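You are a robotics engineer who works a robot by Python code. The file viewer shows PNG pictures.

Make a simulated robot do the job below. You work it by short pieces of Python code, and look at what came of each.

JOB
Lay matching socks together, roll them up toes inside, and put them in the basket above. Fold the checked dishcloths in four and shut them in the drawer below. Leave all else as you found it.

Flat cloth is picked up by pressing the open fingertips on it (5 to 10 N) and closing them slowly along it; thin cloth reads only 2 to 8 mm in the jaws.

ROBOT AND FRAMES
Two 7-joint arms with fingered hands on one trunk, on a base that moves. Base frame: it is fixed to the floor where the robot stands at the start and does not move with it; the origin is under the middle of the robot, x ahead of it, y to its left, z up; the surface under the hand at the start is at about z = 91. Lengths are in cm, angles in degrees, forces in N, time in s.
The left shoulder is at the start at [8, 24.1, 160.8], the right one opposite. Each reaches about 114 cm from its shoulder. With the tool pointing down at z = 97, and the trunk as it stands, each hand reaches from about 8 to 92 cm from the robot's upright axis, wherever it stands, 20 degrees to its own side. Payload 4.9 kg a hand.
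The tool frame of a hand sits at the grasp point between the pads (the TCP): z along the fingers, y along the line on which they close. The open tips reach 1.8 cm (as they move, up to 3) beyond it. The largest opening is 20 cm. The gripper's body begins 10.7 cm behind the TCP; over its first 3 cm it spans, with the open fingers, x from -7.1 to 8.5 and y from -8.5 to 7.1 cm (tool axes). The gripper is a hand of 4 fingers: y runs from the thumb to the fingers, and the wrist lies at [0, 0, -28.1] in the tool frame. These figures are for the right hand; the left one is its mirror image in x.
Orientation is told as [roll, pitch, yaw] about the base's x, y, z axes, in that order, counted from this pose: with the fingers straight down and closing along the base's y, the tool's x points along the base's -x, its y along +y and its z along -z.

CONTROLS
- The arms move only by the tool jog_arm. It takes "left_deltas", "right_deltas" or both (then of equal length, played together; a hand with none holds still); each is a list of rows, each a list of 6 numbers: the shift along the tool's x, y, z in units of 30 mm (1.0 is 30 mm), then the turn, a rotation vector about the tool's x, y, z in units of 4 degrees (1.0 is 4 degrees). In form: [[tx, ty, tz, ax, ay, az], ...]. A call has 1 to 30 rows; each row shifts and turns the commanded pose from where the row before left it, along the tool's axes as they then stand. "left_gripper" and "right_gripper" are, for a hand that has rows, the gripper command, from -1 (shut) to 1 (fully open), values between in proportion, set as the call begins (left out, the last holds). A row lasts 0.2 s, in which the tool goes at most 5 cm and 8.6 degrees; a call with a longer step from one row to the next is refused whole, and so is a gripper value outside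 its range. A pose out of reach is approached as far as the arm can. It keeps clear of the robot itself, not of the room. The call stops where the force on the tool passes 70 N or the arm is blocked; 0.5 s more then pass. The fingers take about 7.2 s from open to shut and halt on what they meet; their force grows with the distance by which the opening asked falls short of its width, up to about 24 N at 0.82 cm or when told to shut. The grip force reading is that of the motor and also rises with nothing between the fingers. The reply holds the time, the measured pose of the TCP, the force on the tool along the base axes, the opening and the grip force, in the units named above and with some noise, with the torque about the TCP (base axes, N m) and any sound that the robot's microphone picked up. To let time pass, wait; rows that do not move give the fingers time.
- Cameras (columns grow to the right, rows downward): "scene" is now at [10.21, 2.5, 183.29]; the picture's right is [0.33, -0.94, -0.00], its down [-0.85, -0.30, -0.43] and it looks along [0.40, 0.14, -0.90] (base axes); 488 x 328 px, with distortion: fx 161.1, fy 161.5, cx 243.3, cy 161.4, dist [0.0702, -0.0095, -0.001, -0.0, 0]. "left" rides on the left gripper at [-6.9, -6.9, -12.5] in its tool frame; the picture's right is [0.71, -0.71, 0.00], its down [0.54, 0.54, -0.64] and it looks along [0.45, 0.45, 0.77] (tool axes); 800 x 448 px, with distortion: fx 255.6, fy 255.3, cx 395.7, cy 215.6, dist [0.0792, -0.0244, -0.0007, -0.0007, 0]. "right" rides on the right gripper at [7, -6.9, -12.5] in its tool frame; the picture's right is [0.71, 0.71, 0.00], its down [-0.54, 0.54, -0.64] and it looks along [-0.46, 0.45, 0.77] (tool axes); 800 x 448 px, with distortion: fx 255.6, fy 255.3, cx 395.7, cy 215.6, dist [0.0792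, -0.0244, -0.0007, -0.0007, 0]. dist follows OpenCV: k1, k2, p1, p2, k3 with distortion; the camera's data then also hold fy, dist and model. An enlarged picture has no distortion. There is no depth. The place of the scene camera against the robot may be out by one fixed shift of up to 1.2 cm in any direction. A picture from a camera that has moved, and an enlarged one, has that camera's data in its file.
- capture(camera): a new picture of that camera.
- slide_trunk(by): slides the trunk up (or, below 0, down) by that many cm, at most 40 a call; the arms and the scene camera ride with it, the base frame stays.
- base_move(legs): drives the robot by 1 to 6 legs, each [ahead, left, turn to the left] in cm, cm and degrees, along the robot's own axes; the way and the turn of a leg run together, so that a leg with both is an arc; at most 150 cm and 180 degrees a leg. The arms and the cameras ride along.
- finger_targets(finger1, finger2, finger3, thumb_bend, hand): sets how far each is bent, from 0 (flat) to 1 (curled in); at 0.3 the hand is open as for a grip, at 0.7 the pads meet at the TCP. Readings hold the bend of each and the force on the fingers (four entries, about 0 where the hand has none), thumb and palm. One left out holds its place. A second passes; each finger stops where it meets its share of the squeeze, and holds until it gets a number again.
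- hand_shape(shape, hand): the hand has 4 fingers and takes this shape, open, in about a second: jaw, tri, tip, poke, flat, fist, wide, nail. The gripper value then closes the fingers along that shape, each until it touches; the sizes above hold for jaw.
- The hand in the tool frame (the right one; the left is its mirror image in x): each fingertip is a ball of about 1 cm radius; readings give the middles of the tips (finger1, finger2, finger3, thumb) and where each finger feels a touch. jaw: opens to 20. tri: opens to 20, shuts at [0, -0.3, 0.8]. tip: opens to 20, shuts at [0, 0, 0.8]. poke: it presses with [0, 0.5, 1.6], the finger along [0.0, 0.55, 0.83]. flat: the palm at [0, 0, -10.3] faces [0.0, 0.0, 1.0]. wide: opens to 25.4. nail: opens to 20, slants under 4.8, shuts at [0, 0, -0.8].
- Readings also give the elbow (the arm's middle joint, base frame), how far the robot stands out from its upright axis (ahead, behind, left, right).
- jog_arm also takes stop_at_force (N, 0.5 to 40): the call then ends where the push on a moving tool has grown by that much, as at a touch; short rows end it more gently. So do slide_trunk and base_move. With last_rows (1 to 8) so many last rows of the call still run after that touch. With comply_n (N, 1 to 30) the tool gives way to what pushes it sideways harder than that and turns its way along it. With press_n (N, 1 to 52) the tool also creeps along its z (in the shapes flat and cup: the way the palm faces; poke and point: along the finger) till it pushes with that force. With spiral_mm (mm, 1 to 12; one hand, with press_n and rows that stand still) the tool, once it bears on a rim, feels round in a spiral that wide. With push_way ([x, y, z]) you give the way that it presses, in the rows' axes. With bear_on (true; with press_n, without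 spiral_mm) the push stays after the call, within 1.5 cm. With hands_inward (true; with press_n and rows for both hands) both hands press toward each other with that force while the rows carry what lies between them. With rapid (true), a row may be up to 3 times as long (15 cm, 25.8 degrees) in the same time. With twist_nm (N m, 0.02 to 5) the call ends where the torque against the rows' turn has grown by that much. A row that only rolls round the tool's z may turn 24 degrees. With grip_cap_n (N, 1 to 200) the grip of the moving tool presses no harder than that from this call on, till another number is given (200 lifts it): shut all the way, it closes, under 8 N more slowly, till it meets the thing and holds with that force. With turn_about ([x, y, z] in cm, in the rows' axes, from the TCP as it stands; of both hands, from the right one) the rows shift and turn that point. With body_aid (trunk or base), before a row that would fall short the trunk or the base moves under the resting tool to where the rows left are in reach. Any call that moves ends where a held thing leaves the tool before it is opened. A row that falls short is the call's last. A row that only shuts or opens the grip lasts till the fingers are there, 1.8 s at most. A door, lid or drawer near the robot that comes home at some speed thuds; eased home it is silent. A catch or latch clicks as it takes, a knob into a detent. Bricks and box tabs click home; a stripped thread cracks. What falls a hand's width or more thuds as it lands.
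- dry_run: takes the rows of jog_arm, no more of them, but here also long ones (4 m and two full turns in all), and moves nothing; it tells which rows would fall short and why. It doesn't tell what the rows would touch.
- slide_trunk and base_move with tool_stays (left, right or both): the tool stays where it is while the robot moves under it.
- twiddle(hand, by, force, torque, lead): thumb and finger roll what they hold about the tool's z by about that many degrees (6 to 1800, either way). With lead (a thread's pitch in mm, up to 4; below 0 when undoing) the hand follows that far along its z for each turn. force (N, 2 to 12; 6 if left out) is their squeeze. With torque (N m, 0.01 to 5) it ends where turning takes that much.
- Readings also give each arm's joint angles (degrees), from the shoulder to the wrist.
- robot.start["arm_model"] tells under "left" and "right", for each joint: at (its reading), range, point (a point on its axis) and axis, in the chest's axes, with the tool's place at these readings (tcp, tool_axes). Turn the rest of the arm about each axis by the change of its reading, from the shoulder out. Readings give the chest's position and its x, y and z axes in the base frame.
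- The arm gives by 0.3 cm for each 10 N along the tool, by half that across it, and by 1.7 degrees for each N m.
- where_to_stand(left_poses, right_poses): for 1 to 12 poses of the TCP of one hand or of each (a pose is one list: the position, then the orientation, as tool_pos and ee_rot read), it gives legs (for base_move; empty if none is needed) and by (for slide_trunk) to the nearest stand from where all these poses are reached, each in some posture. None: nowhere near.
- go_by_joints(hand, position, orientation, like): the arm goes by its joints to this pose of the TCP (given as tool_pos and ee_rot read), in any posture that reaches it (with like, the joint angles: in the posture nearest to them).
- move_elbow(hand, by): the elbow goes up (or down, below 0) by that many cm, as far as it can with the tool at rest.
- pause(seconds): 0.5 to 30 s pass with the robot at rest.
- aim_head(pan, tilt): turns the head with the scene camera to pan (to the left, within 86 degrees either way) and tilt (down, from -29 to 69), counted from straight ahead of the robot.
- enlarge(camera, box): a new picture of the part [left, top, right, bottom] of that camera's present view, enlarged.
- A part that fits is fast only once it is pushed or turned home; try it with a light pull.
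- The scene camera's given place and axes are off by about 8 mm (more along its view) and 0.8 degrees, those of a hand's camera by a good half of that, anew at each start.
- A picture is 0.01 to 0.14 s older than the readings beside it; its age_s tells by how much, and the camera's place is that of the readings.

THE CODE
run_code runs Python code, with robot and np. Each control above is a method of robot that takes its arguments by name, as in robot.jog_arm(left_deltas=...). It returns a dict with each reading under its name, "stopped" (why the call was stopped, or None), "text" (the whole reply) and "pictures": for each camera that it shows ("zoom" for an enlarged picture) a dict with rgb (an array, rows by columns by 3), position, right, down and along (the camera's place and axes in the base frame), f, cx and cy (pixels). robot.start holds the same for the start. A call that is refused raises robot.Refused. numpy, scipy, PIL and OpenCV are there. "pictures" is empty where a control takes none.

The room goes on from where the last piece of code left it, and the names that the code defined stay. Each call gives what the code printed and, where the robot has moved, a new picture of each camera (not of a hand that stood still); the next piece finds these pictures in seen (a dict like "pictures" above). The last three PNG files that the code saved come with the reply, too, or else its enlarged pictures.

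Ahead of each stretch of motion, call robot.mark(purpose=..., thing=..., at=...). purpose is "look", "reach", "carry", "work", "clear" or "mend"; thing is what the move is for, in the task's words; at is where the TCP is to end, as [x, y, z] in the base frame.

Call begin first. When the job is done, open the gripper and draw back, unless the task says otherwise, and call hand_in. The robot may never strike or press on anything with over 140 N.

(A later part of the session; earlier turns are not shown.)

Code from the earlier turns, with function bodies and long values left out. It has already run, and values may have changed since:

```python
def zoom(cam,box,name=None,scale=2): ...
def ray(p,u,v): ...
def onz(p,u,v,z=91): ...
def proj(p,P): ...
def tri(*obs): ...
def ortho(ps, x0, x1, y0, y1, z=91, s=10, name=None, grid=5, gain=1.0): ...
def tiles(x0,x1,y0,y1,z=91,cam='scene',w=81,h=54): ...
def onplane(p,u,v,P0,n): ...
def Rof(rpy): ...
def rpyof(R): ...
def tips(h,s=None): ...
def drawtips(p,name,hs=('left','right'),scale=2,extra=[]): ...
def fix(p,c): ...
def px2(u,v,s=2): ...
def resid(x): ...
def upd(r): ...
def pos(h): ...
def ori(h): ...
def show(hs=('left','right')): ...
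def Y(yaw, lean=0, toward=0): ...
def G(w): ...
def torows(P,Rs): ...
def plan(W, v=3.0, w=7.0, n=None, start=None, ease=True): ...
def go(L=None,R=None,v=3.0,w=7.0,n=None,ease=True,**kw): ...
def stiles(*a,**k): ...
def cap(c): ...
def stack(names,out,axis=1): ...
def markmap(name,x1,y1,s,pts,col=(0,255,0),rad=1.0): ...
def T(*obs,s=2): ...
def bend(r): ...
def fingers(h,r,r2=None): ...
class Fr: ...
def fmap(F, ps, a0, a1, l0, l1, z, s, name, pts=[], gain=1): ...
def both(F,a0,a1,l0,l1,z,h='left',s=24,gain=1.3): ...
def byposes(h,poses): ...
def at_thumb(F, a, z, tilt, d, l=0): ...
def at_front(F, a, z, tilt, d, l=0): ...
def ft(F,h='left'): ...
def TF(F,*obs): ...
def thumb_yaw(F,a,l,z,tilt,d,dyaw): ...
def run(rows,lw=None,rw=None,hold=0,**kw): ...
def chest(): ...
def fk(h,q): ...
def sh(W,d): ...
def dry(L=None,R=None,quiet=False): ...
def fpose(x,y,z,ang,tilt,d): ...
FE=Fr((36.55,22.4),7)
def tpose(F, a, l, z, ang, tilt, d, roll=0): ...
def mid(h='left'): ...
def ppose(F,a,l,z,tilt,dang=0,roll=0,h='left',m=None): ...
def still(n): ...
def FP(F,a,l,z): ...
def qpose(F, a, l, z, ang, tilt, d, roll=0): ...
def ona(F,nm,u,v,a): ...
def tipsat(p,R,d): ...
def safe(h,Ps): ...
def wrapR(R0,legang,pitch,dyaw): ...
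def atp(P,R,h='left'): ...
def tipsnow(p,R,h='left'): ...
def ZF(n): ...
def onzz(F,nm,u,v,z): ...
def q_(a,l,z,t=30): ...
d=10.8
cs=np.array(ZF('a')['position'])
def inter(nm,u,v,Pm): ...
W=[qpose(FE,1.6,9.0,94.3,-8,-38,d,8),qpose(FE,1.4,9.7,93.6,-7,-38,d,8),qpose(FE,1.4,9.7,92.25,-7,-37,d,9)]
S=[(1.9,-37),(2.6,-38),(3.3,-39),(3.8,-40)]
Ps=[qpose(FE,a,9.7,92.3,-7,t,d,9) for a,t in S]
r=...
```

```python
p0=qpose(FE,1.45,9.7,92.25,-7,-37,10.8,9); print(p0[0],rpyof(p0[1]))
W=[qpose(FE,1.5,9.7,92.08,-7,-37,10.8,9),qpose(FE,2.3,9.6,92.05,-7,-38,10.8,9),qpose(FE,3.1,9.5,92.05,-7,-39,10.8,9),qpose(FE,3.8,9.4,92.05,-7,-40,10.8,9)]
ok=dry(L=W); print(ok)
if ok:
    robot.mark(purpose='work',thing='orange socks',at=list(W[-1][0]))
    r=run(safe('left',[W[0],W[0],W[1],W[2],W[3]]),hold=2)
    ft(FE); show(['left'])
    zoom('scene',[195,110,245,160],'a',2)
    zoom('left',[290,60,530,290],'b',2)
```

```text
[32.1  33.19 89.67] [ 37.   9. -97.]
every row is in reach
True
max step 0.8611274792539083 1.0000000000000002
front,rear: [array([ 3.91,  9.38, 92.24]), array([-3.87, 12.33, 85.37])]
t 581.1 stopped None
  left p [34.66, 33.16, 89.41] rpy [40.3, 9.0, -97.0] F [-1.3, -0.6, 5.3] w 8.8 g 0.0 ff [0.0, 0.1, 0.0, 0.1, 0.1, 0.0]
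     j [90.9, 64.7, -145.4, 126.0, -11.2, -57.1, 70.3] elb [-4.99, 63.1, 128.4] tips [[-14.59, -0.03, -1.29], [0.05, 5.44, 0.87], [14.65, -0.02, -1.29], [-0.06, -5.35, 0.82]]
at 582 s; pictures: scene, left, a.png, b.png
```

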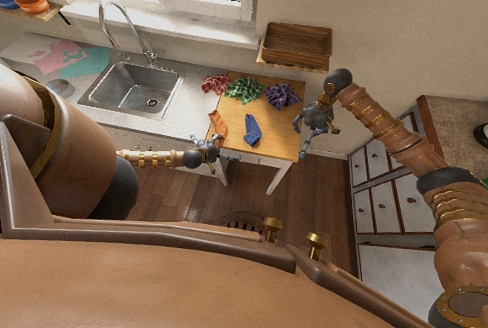

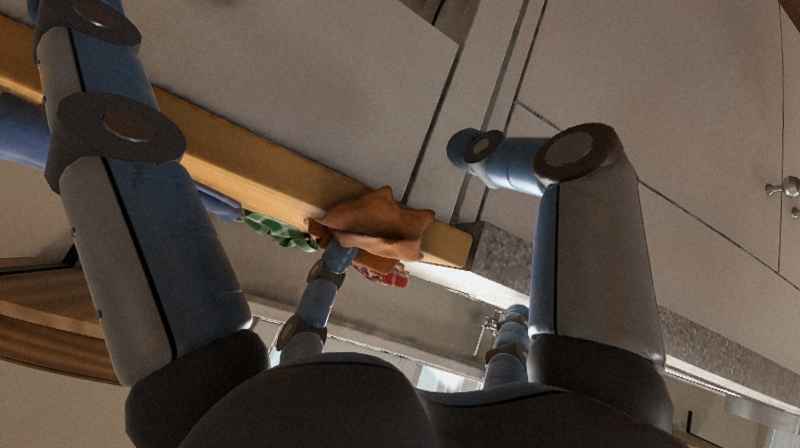

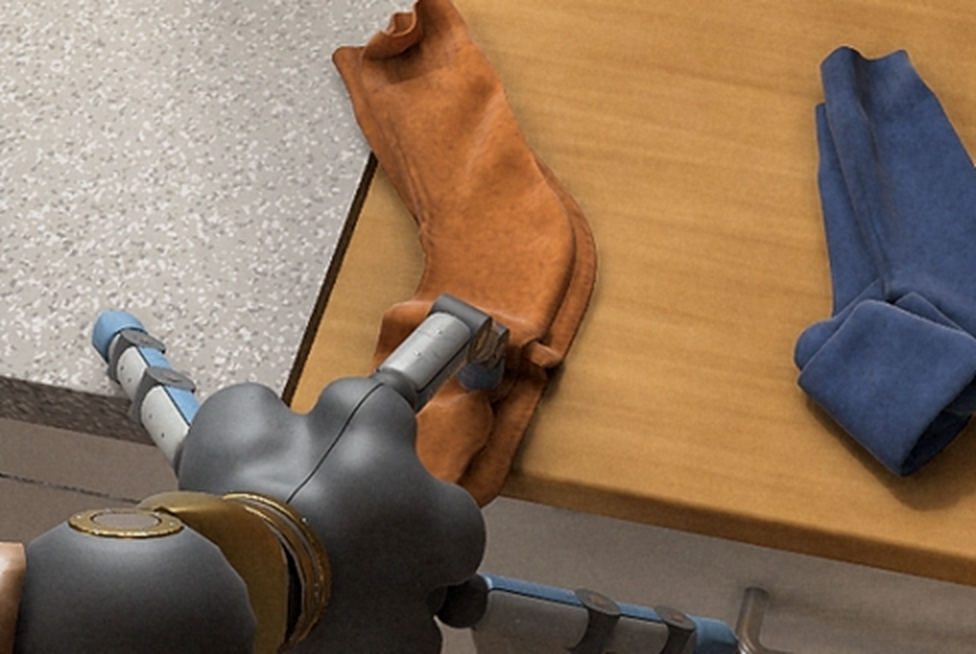

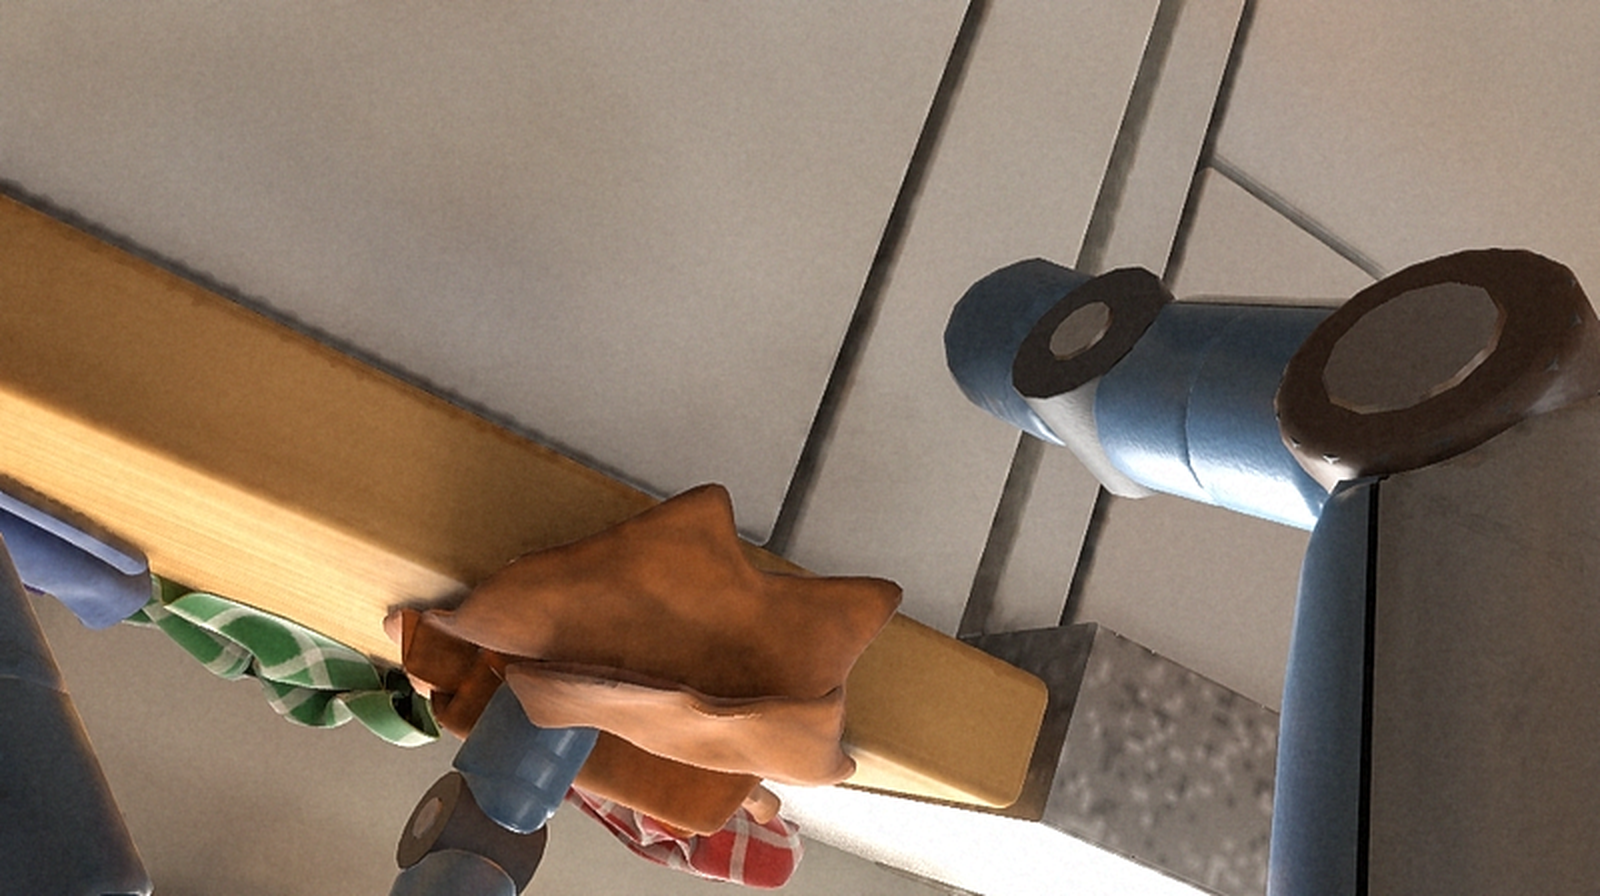

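```python
for nm,(u,v) in dict(L1=(722,488),L2=(897,590),U1=(705,705),U2=(838,690),Ur=(510,672),Lr=(390,620)).items():
    print(nm,[np.round(ona(FE,'b',u,v,a),1) for a in (-1,-2,-3,-4)])
both(FE,-8,26,0,24,91.8)
```

```text
L1 [array([-1. , 10.1, 88.4]), array([-2. ,  9.8, 88.8]), array([-3. ,  9.6, 89.1]), array([-4. ,  9.4, 89.4])]
L2 [array([-1. , 13.3, 88.7]), array([-2. , 12.9, 89. ]), array([-3. , 12.4, 89.3]), array([-4. , 12. , 89.7])]
U1 [array([-1. , 11. , 91.6]), array([-2. , 10.7, 91.7]), array([-3. , 10.4, 91.8]), array([-4. , 10.1, 91.9])]
U2 [array([-1. , 12.9, 90.6]), array([-2. , 12.5, 90.8]), array([-3. , 12.1, 91. ]), array([-4. , 11.7, 91.1])]
Ur [array([-1. ,  8.2, 92.2]), array([-2. ,  8.1, 92.3]), array([-3. ,  8. , 92.3]), array([-4. ,  7.9, 92.4])]
Lr [array([-1. ,  6.5, 92.1]), array([-2. ,  6.5, 92.2]), array([-3. ,  6.5, 92.3]), array([-4. ,  6.5, 92.4])]
at 582 s; pictures: o.png
```

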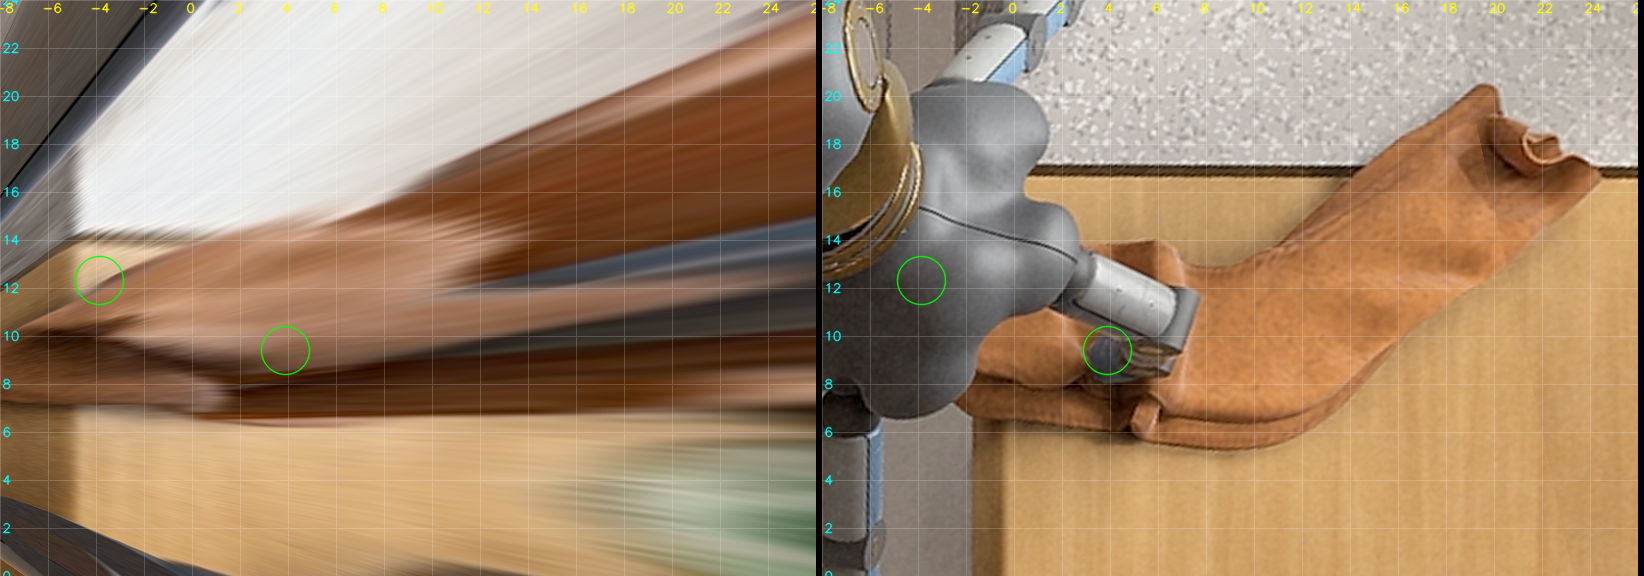

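```python
Ps=[]
for i in range(1,8):
    d=10.8-0.54*i
    Ps.append(qpose(FE,3.85,9.3,92.12,-7,-40-2*i/7,d,9))
th=FE.of(tipsat(*Ps[-1],7.0)[1]) if False else None
p,R=Ps[-1]; t=FE.of(p+R@np.array([0,-3.51,0.8])); print('thumb',t)
ok=dry(L=Ps); 
if ok:
    robot.mark(purpose='work',thing='orange socks',at=list(Ps[-1][0]))
    r=run(safe('left',Ps),lw=5.1,hold=1)
    ft(FE); show(['left'])
    zoom('left',[290,60,530,290],'b',2)
```

```text
thumb [-1.03 11.28 87.48]
every row is in reach
max step 0.2671734635901482 0.2857142857142916
front,rear: [array([ 4.21,  9.33, 92.34]), array([-1.07, 11.22, 87.44])]
t 583.8 stopped None
  left p [36.12, 32.78, 90.31] rpy [41.4, 9.2, -96.9] F [-1.9, -1.5, 2.4] w 5.38 g 2.9 ff [0.1, 0.0, 0.0, 0.1, 0.0, 0.0]
     j [90.1, 64.2, -143.8, 126.0, -10.9, -57.7, 69.8] elb [-4.3, 62.9, 128.2] tips [[-14.59, -0.03, -1.29], [0.14, 3.99, 0.8], [14.17, 0.04, -0.97], [-0.08, -3.46, 0.81]]
at 584 s; pictures: scene, left, b.png
```

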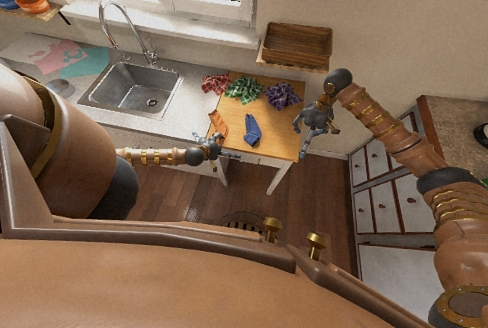

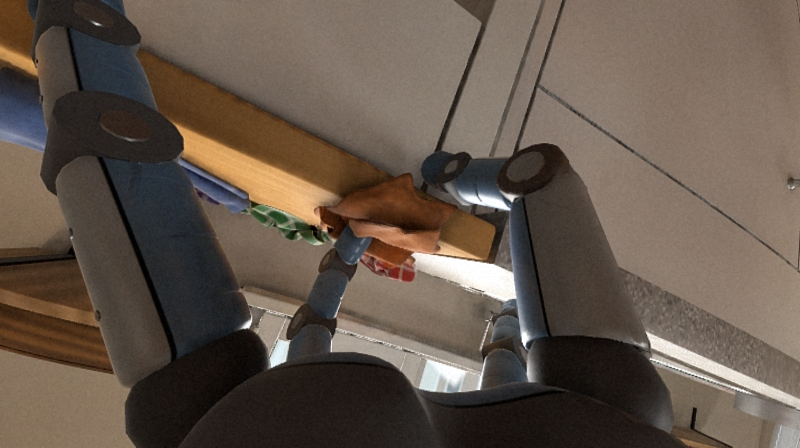

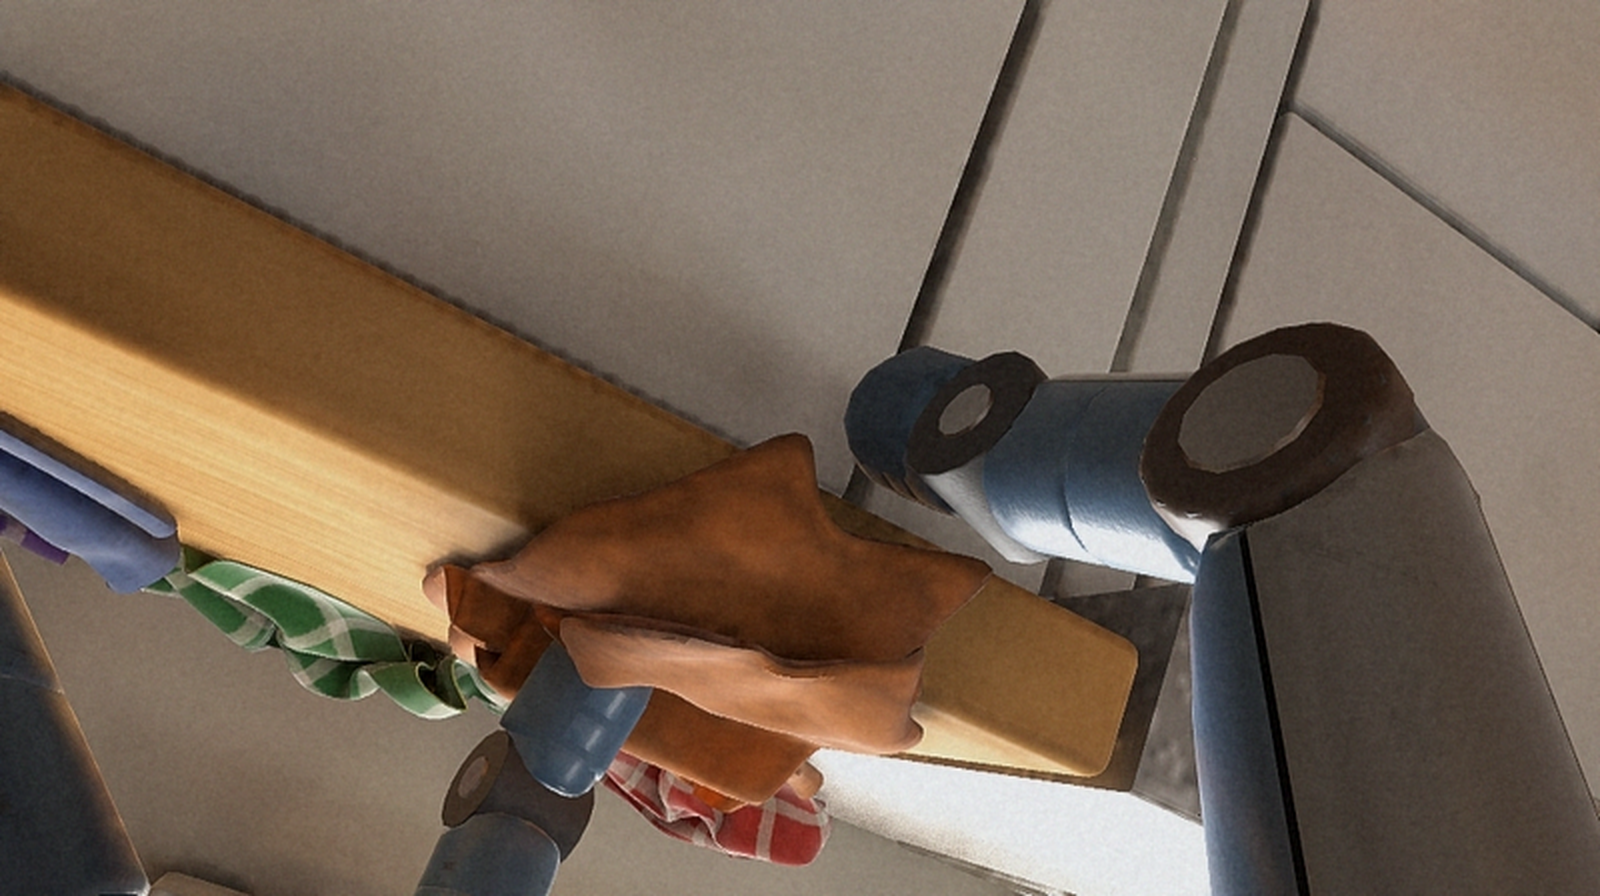

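```python
print([np.round(ona(FE,'b',800,435,a),1) for a in (-1.5,-2,-2.5,-3)])
seq=[(-1.1,11.0,87.95,7.3),(-1.1,10.3,88.4,6.9),(-1.1,10.2,89.1,6.35),(-1.15,10.2,89.8,5.8),(-1.2,10.3,90.5,5.25),(-1.2,10.4,91.1,4.7)]
Ps=[tpose(FE,a,l,z,-7,-41.5,d,9) for a,l,z,d in seq]
if dry(L=Ps):
    r=run(safe('left',Ps[:1]))
    r=run(safe('left',Ps[1:]),lw=2.7,hold=1)
    ft(FE); show(['left'])
    zoom('left',[290,60,530,290],'b',2)
    zoom('scene',[195,110,245,160],'a',2)
```

```text
[array([-1.5,  9.8, 88.8]), array([-2. ,  9.7, 89. ]), array([-2.5,  9.5, 89.2]), array([-3. ,  9.4, 89.4])]
every row is in reach
max step 0.715754369316272 0.25132278083811105
max step 0.8453817148030686 0.22360677504513393
STOPPED: stopped in row 4 (left hand): the held thing left the tool; the commanded pose is now the measured one
front,rear: [array([ 2.52,  8.8 , 94.11]), array([-1.04, 10.32, 90.6 ])]
t 585.7 stopped stopped in row 4 (left hand): the held thing left the tool; the commanded pose is now the measured one
  left p [35.67, 31.96, 92.75] rpy [41.5, 9.0, -97.3] F [-0.2, -0.6, -1.3] w 4.5 g 0.0 ff [0.1, 0.1, 0.0, 0.0, 0.0, 0.0]
     j [90.2, 65.5, -143.1, 129.8, -9.5, -59.8, 68.9] elb [-4.3, 63.4, 129.0] tips [[-12.85, -0.03, -0.03], [0.0, 2.68, 0.53], [12.82, -0.07, 0.01], [0.03, -2.54, 0.66]]
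at 587 s; pictures: scene, left, b.png, a.png
```

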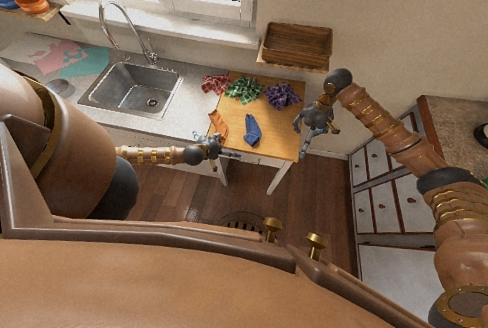

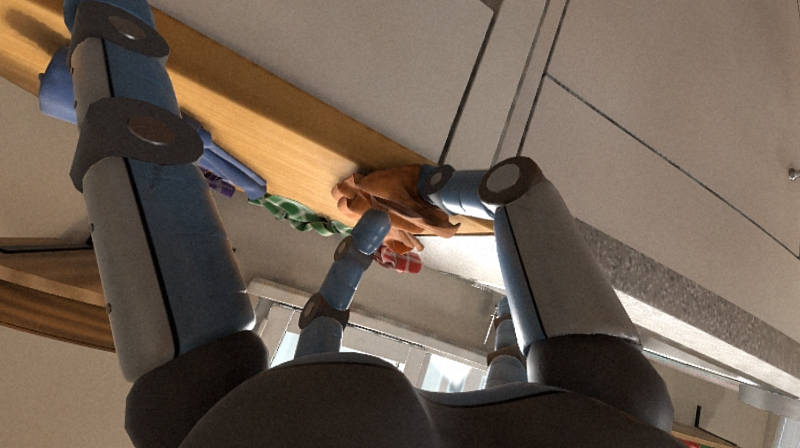

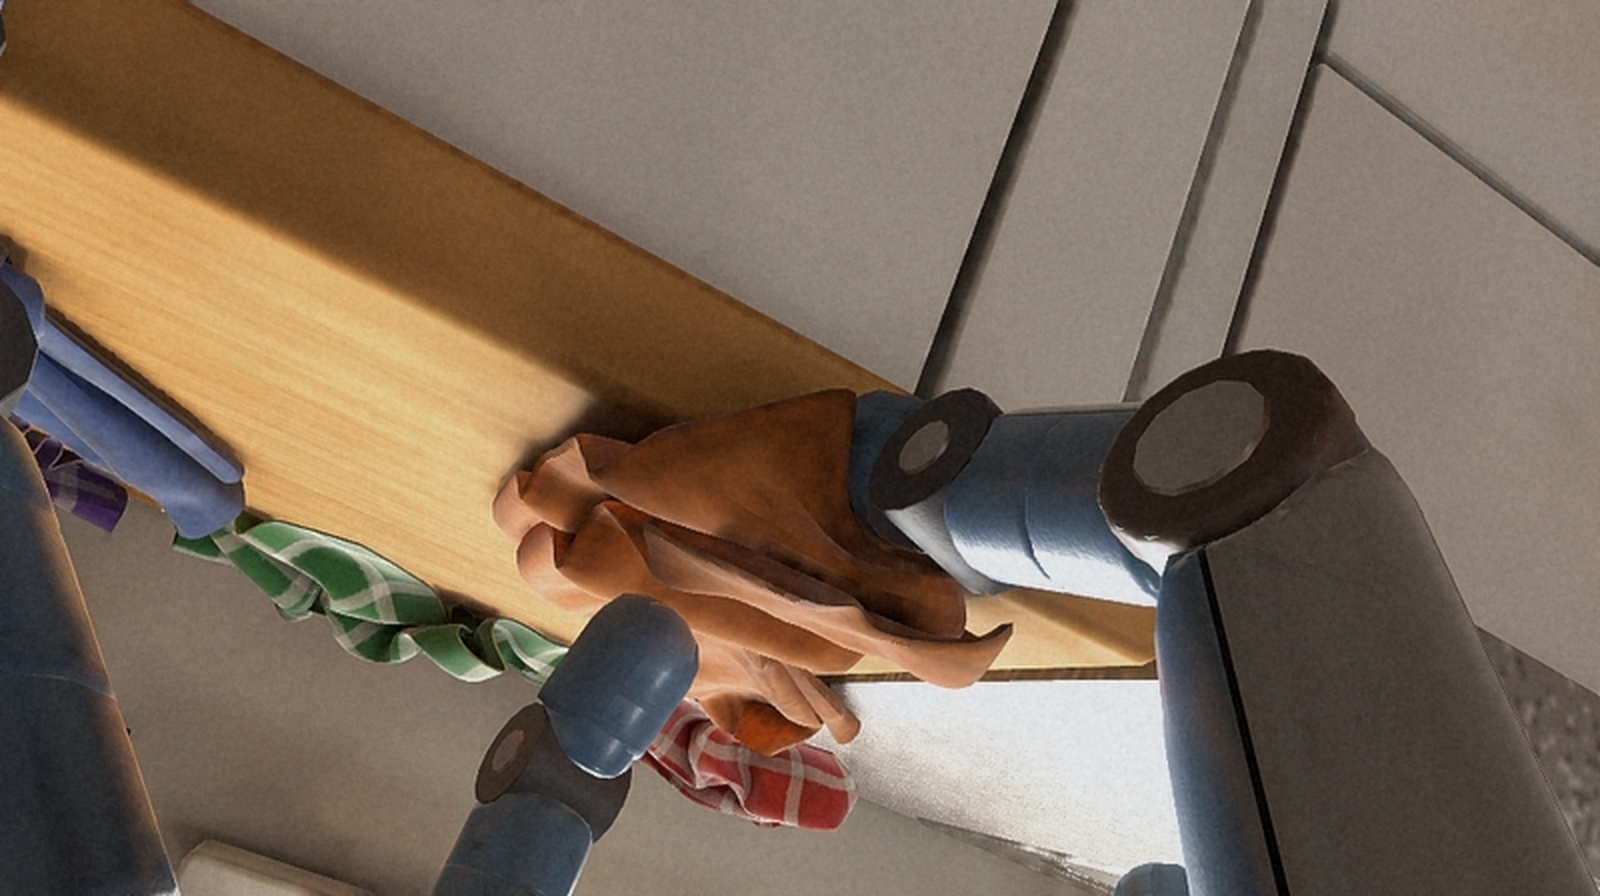

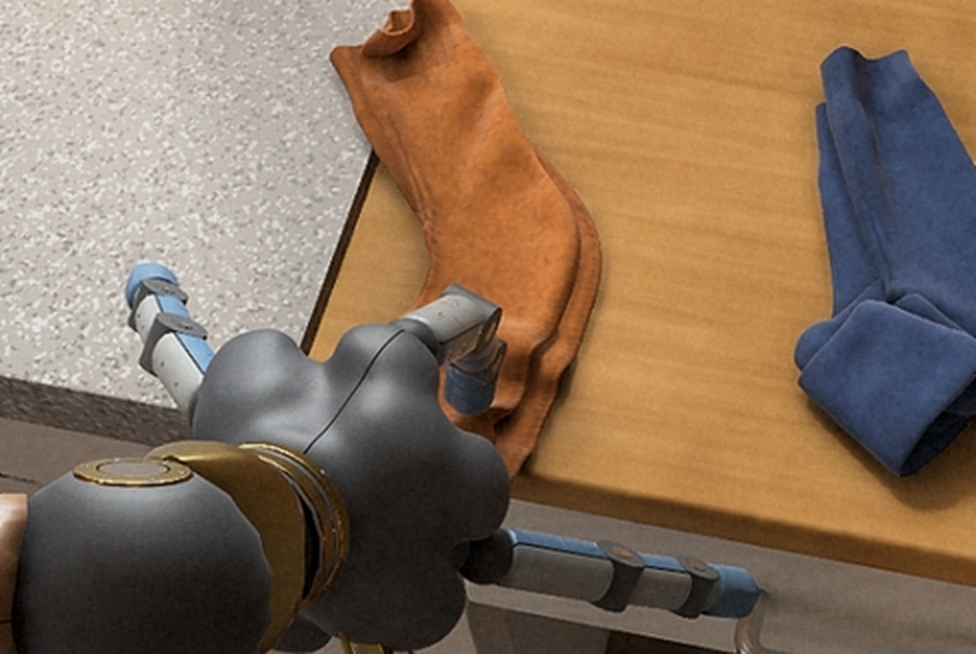

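```python
seq=[(-1.1,10.4,91.2,4.7,-39,-6,8),(-1.05,10.5,91.7,4.1,-36,-4,6),(-0.95,10.5,92.0,3.6,-33,-2,4)]
Ps=[tpose(FE,a,l,z,hd,t,d,ro) for a,l,z,d,t,hd,ro in seq]
if dry(L=Ps):
    robot.mark(purpose='reach',thing='toes of the orange socks',at=list(Ps[-1][0]))
    r=run(safe('left',Ps),lw=1.7)
    ft(FE)
    r=upd(robot.finger_targets(hand='left',finger1=0,finger3=0,finger2=0.73,thumb_bend=0.73))
    ft(FE); show(['left'])
    zoom('left',[290,60,530,290],'b',2)
    zoom('scene',[195,110,245,160],'a',2)
```

```text
every row is in reach
max step 0.5988037695396602 4.296543491024972
STOPPED: stopped in row 3 (left hand): the held thing left the tool; the commanded pose is now the measured one
front,rear: [array([ 2.07,  9.77, 94.12]), array([-1.1 , 10.38, 91.98])]
front,rear: [array([ 1.75,  9.87, 93.77]), array([-0.17, 10.27, 92.69])]
t 589.0 stopped None
  left p [35.42, 32.5, 93.64] rpy [33.0, 4.1, -92.1] F [0.1, -2.5, -1.4] w 11.78 g 0.2 ff [0.0, 0.0, 0.0, 0.1, 0.0, 0.1]
     j [87.5, 67.3, -136.6, 131.4, 7.3, -64.1, 68.9] elb [-2.1, 64.0, 130.5] tips [[-13.18, -0.01, -0.12], [-0.02, 1.47, 0.8], [14.73, 0.0, -1.54], [-0.01, -0.76, 0.64]]
at 589 s; pictures: scene, left, b.png, a.png
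```

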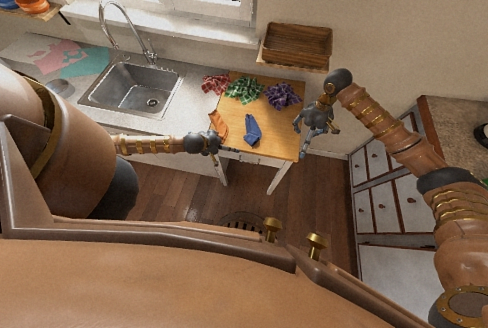

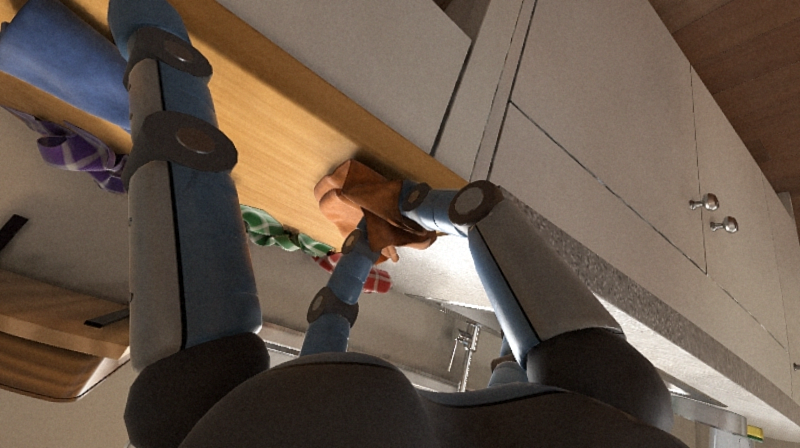

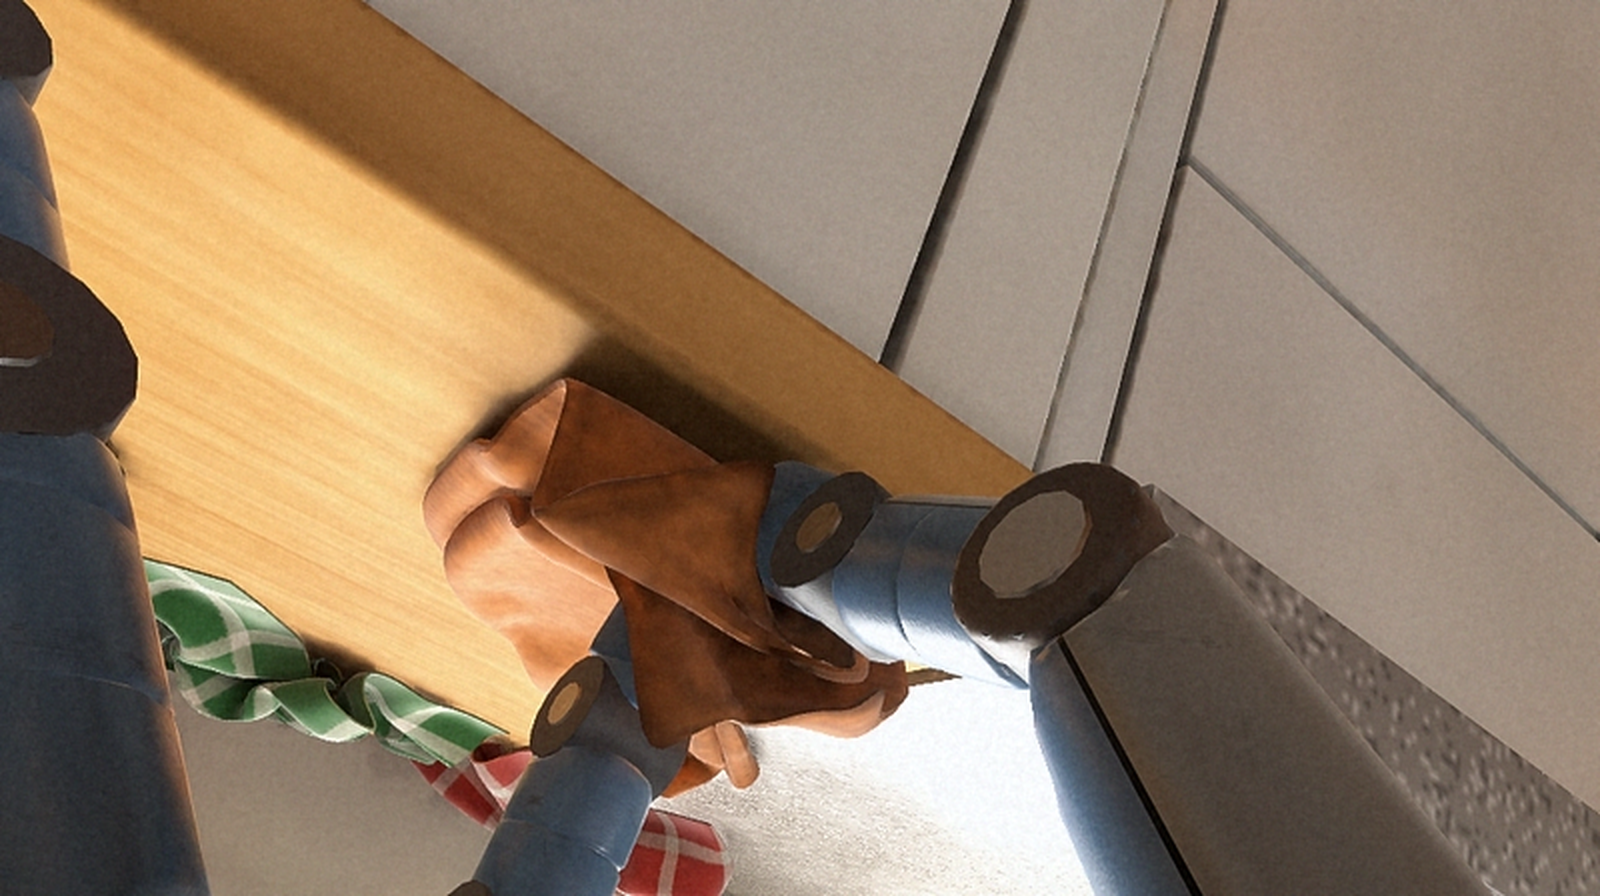

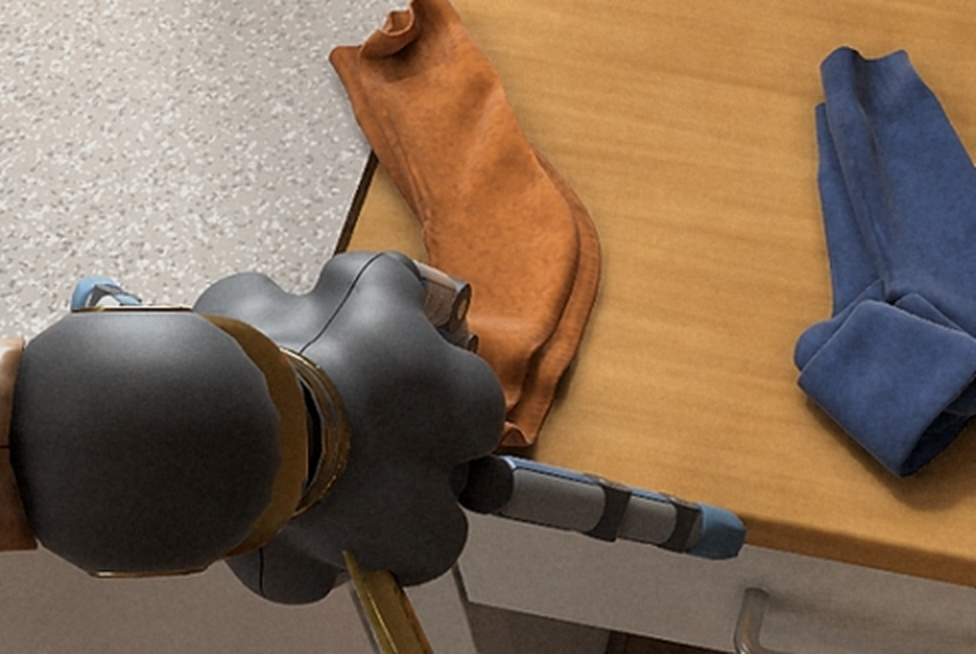

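```python
print(onzz(FE,'a',800,350,93),onzz(FE,'a',905,470,93),onzz(FE,'a',870,305,93.5))
r=upd(robot.finger_targets(hand='left',finger1=0,finger3=0)) if False else None
seq=[(1.0,10.05,93.6,-25,-8,3),(1.3,10.05,93.95,-17,-7,2),(1.7,10.05,94.2,-9,-6,1),(2.15,10.05,94.35,-1,-5,0),(2.65,10.05,94.45,7,-5,-1),(3.15,10.05,94.45,15,-5,-2),(3.65,10.05,94.4,23,-5,-3),(4.1,10.05,94.35,31,-5,-3),(4.5,10.05,94.25,38,-5,-3),(4.8,10.05,94.15,44,-5,-3)]
Ps=[ppose(FE,a,l,z,t,da,ro) for a,l,z,t,da,ro in seq]
if dry(L=Ps):
    robot.mark(purpose='work',thing='orange socks',at=list(Ps[-1][0]))
    r=run(safe('left',Ps))
    ft(FE); show(['left'])
    zoom('left',[290,60,530,290],'b',2)
    zoom('scene',[195,110,245,160],'a',2)
```

```text
[ 7.34 -4.67 93.  ] [  2.42 -10.24  93.  ] [ 9.92 -7.25 93.5 ]
every row is in reach
max step 0.620575876084418 8.216193664932643
front,rear: [array([ 5.61,  9.92, 93.33]), array([ 4.12, 10.16, 95.  ])]
t 592.3 stopped None
  left p [40.41, 33.02, 94.92] rpy [-44.1, -3.0, -88.0] F [-1.1, 1.1, 2.4] w 11.5 g 0.1 ff [0.1, 0.0, 0.0, 0.0, 0.0, 0.0]
     j [44.6, 69.8, -110.0, 69.2, 101.4, -101.6, 28.9] elb [25.6, 50.4, 133.8] tips [[-13.08, -0.08, 0.01], [-0.02, 1.47, 0.8], [14.73, 0.0, -1.54], [0.0, -0.78, 0.65]]
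at 592 s; pictures: scene, left, b.png, a.png
```

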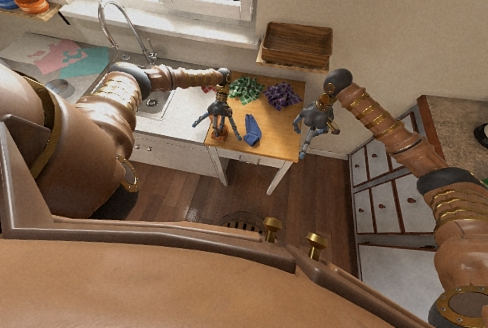

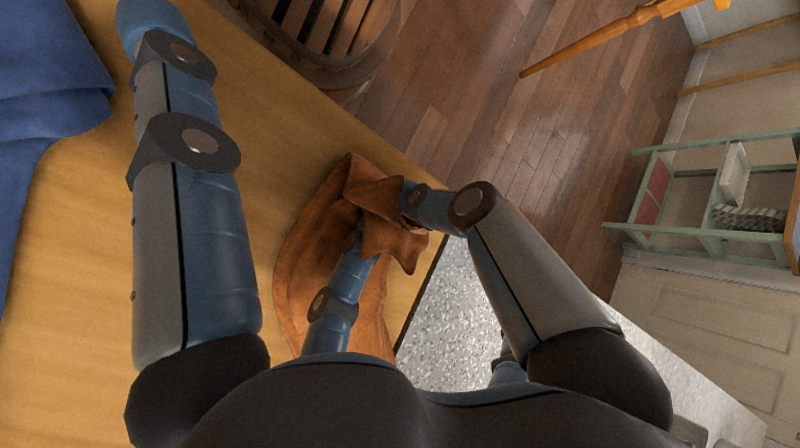

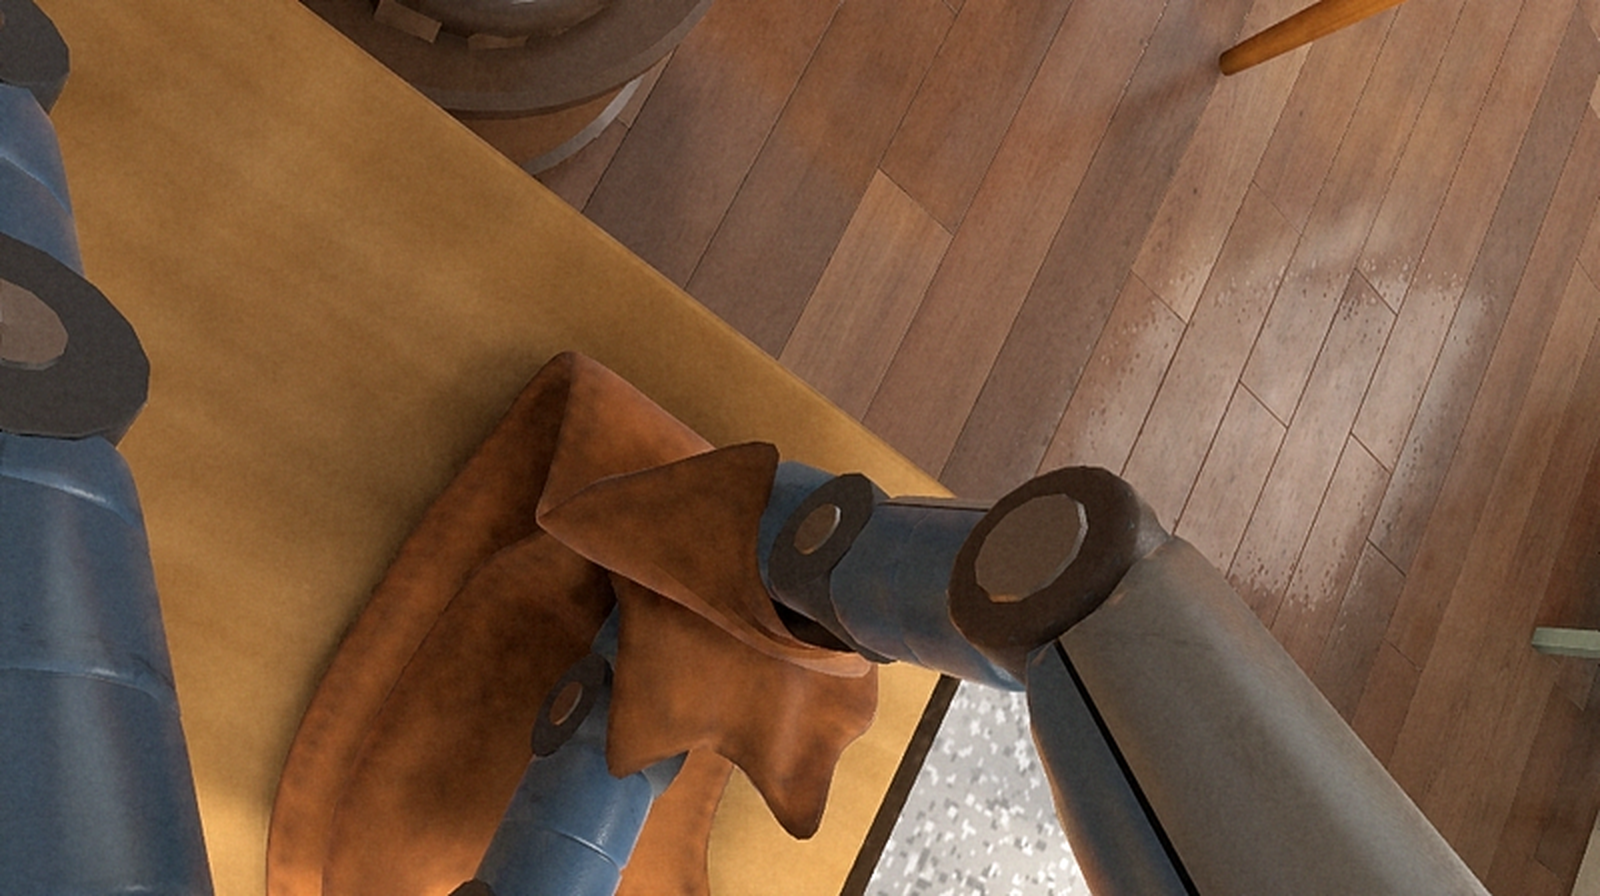

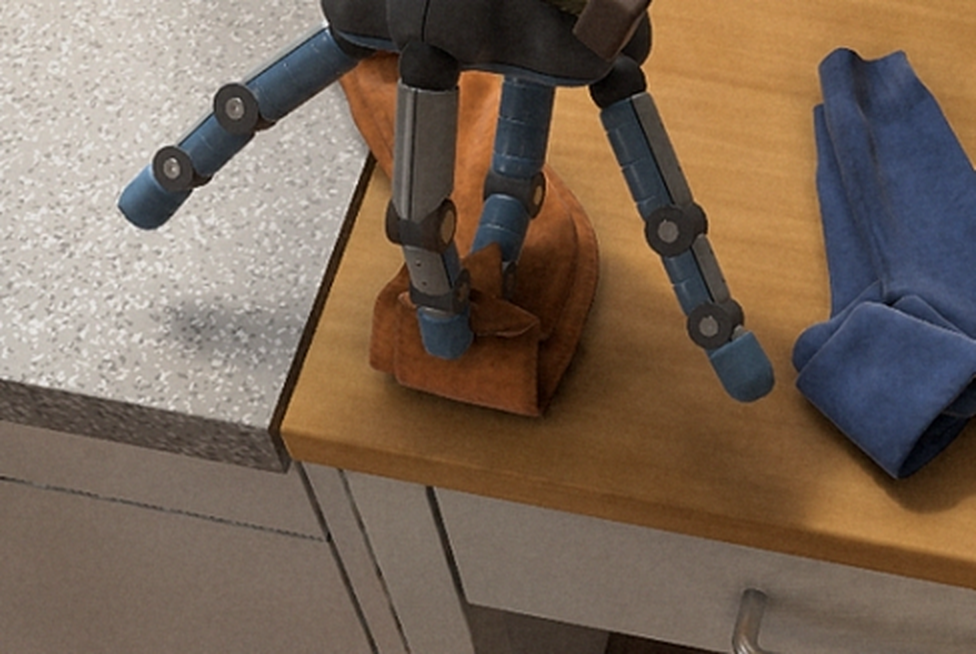

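```python
print('fold R',TF(FE,('b',568,352),('a',541,415)))
print('L lobe R',TF(FE,('b',540,517),('a',540,322)))
print('U1',TF(FE,('b',620,775),('a',495,245)))
print('fold left L',onzz(FE,'a',398,382,92.2),'U',onzz(FE,'a',372,365,92.4))
print('heel',onzz(FE,'a',600,262,91.5))
```

```text
fold R (array([ 2.82,  6.27, 91.47]), [0.42, 0.42])
L lobe R (array([ 5.95,  6.77, 93.93]), [0.32, 0.32])
U1 (array([ 8.74,  9.33, 95.12]), [0.31, 0.31])
fold left L [ 2.7  12.13 92.2 ] U [ 3.18 13.41 92.4 ]
heel [11.07  5.24 91.5 ]
at 592 s; pictures: none, as the robot has not moved
```

```python
seq=[(4.05,94.75,36),(4.0,94.45,28),(3.95,94.15,20),(3.9,93.85,12),(3.85,93.5,4),(3.8,93.15,-4),(3.8,92.8,-11),(3.8,92.55,-14)]
# thumb tip sits at y=-0.78 in the tool frame now
Ps=[tpose(FE,a,10.15,z,2,t,1.56,-3) for a,z,t in seq]
Qs=[tpose(FE,3.8,10.15,92.5,2,-14-min(i,8)*0.9,min(1.56+0.62*(i+1),7.0),-3) for i in range(9)]
if dry(L=Ps+Qs):
    r=run(safe('left',Ps)); ft(FE); print(r['left_tool_force'] if 'left_tool_force' in r else '')
    r=run(safe('left',Qs),lw=5.1,hold=1)
    ft(FE); show(['left'])
    zoom('left',[290,60,530,290],'b',2)
    zoom('scene',[195,110,245,160],'a',2)
```

```text
every row is in reach
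max step 0.290341072305235 8.100000000000005
front,rear: [array([ 5.88, 10.01, 93.  ]), array([ 3.77, 10.18, 92.81])]

max step 0.36702375329465364 0.900000000000007
front,rear: [array([10.43,  9.68, 94.97]), array([ 3.87, 10.23, 92.41])]
t 597.0 stopped None
  left p [42.15, 33.17, 94.45] rpy [21.2, -2.8, -88.2] F [-0.5, -0.4, 0.9] w 5.04 g 0.1 ff [0.0, 0.1, 0.0, 0.0, 0.0, 0.0]
     j [78.4, 69.5, -121.6, 121.4, 37.3, -62.6, 61.8] elb [5.1, 63.7, 132.9] tips [[-14.58, -0.03, -1.25], [-0.03, 3.52, 0.81], [14.64, -0.01, -1.34], [0.05, -3.54, 0.81]]
at 597 s; pictures: scene, left, b.png, a.png
```

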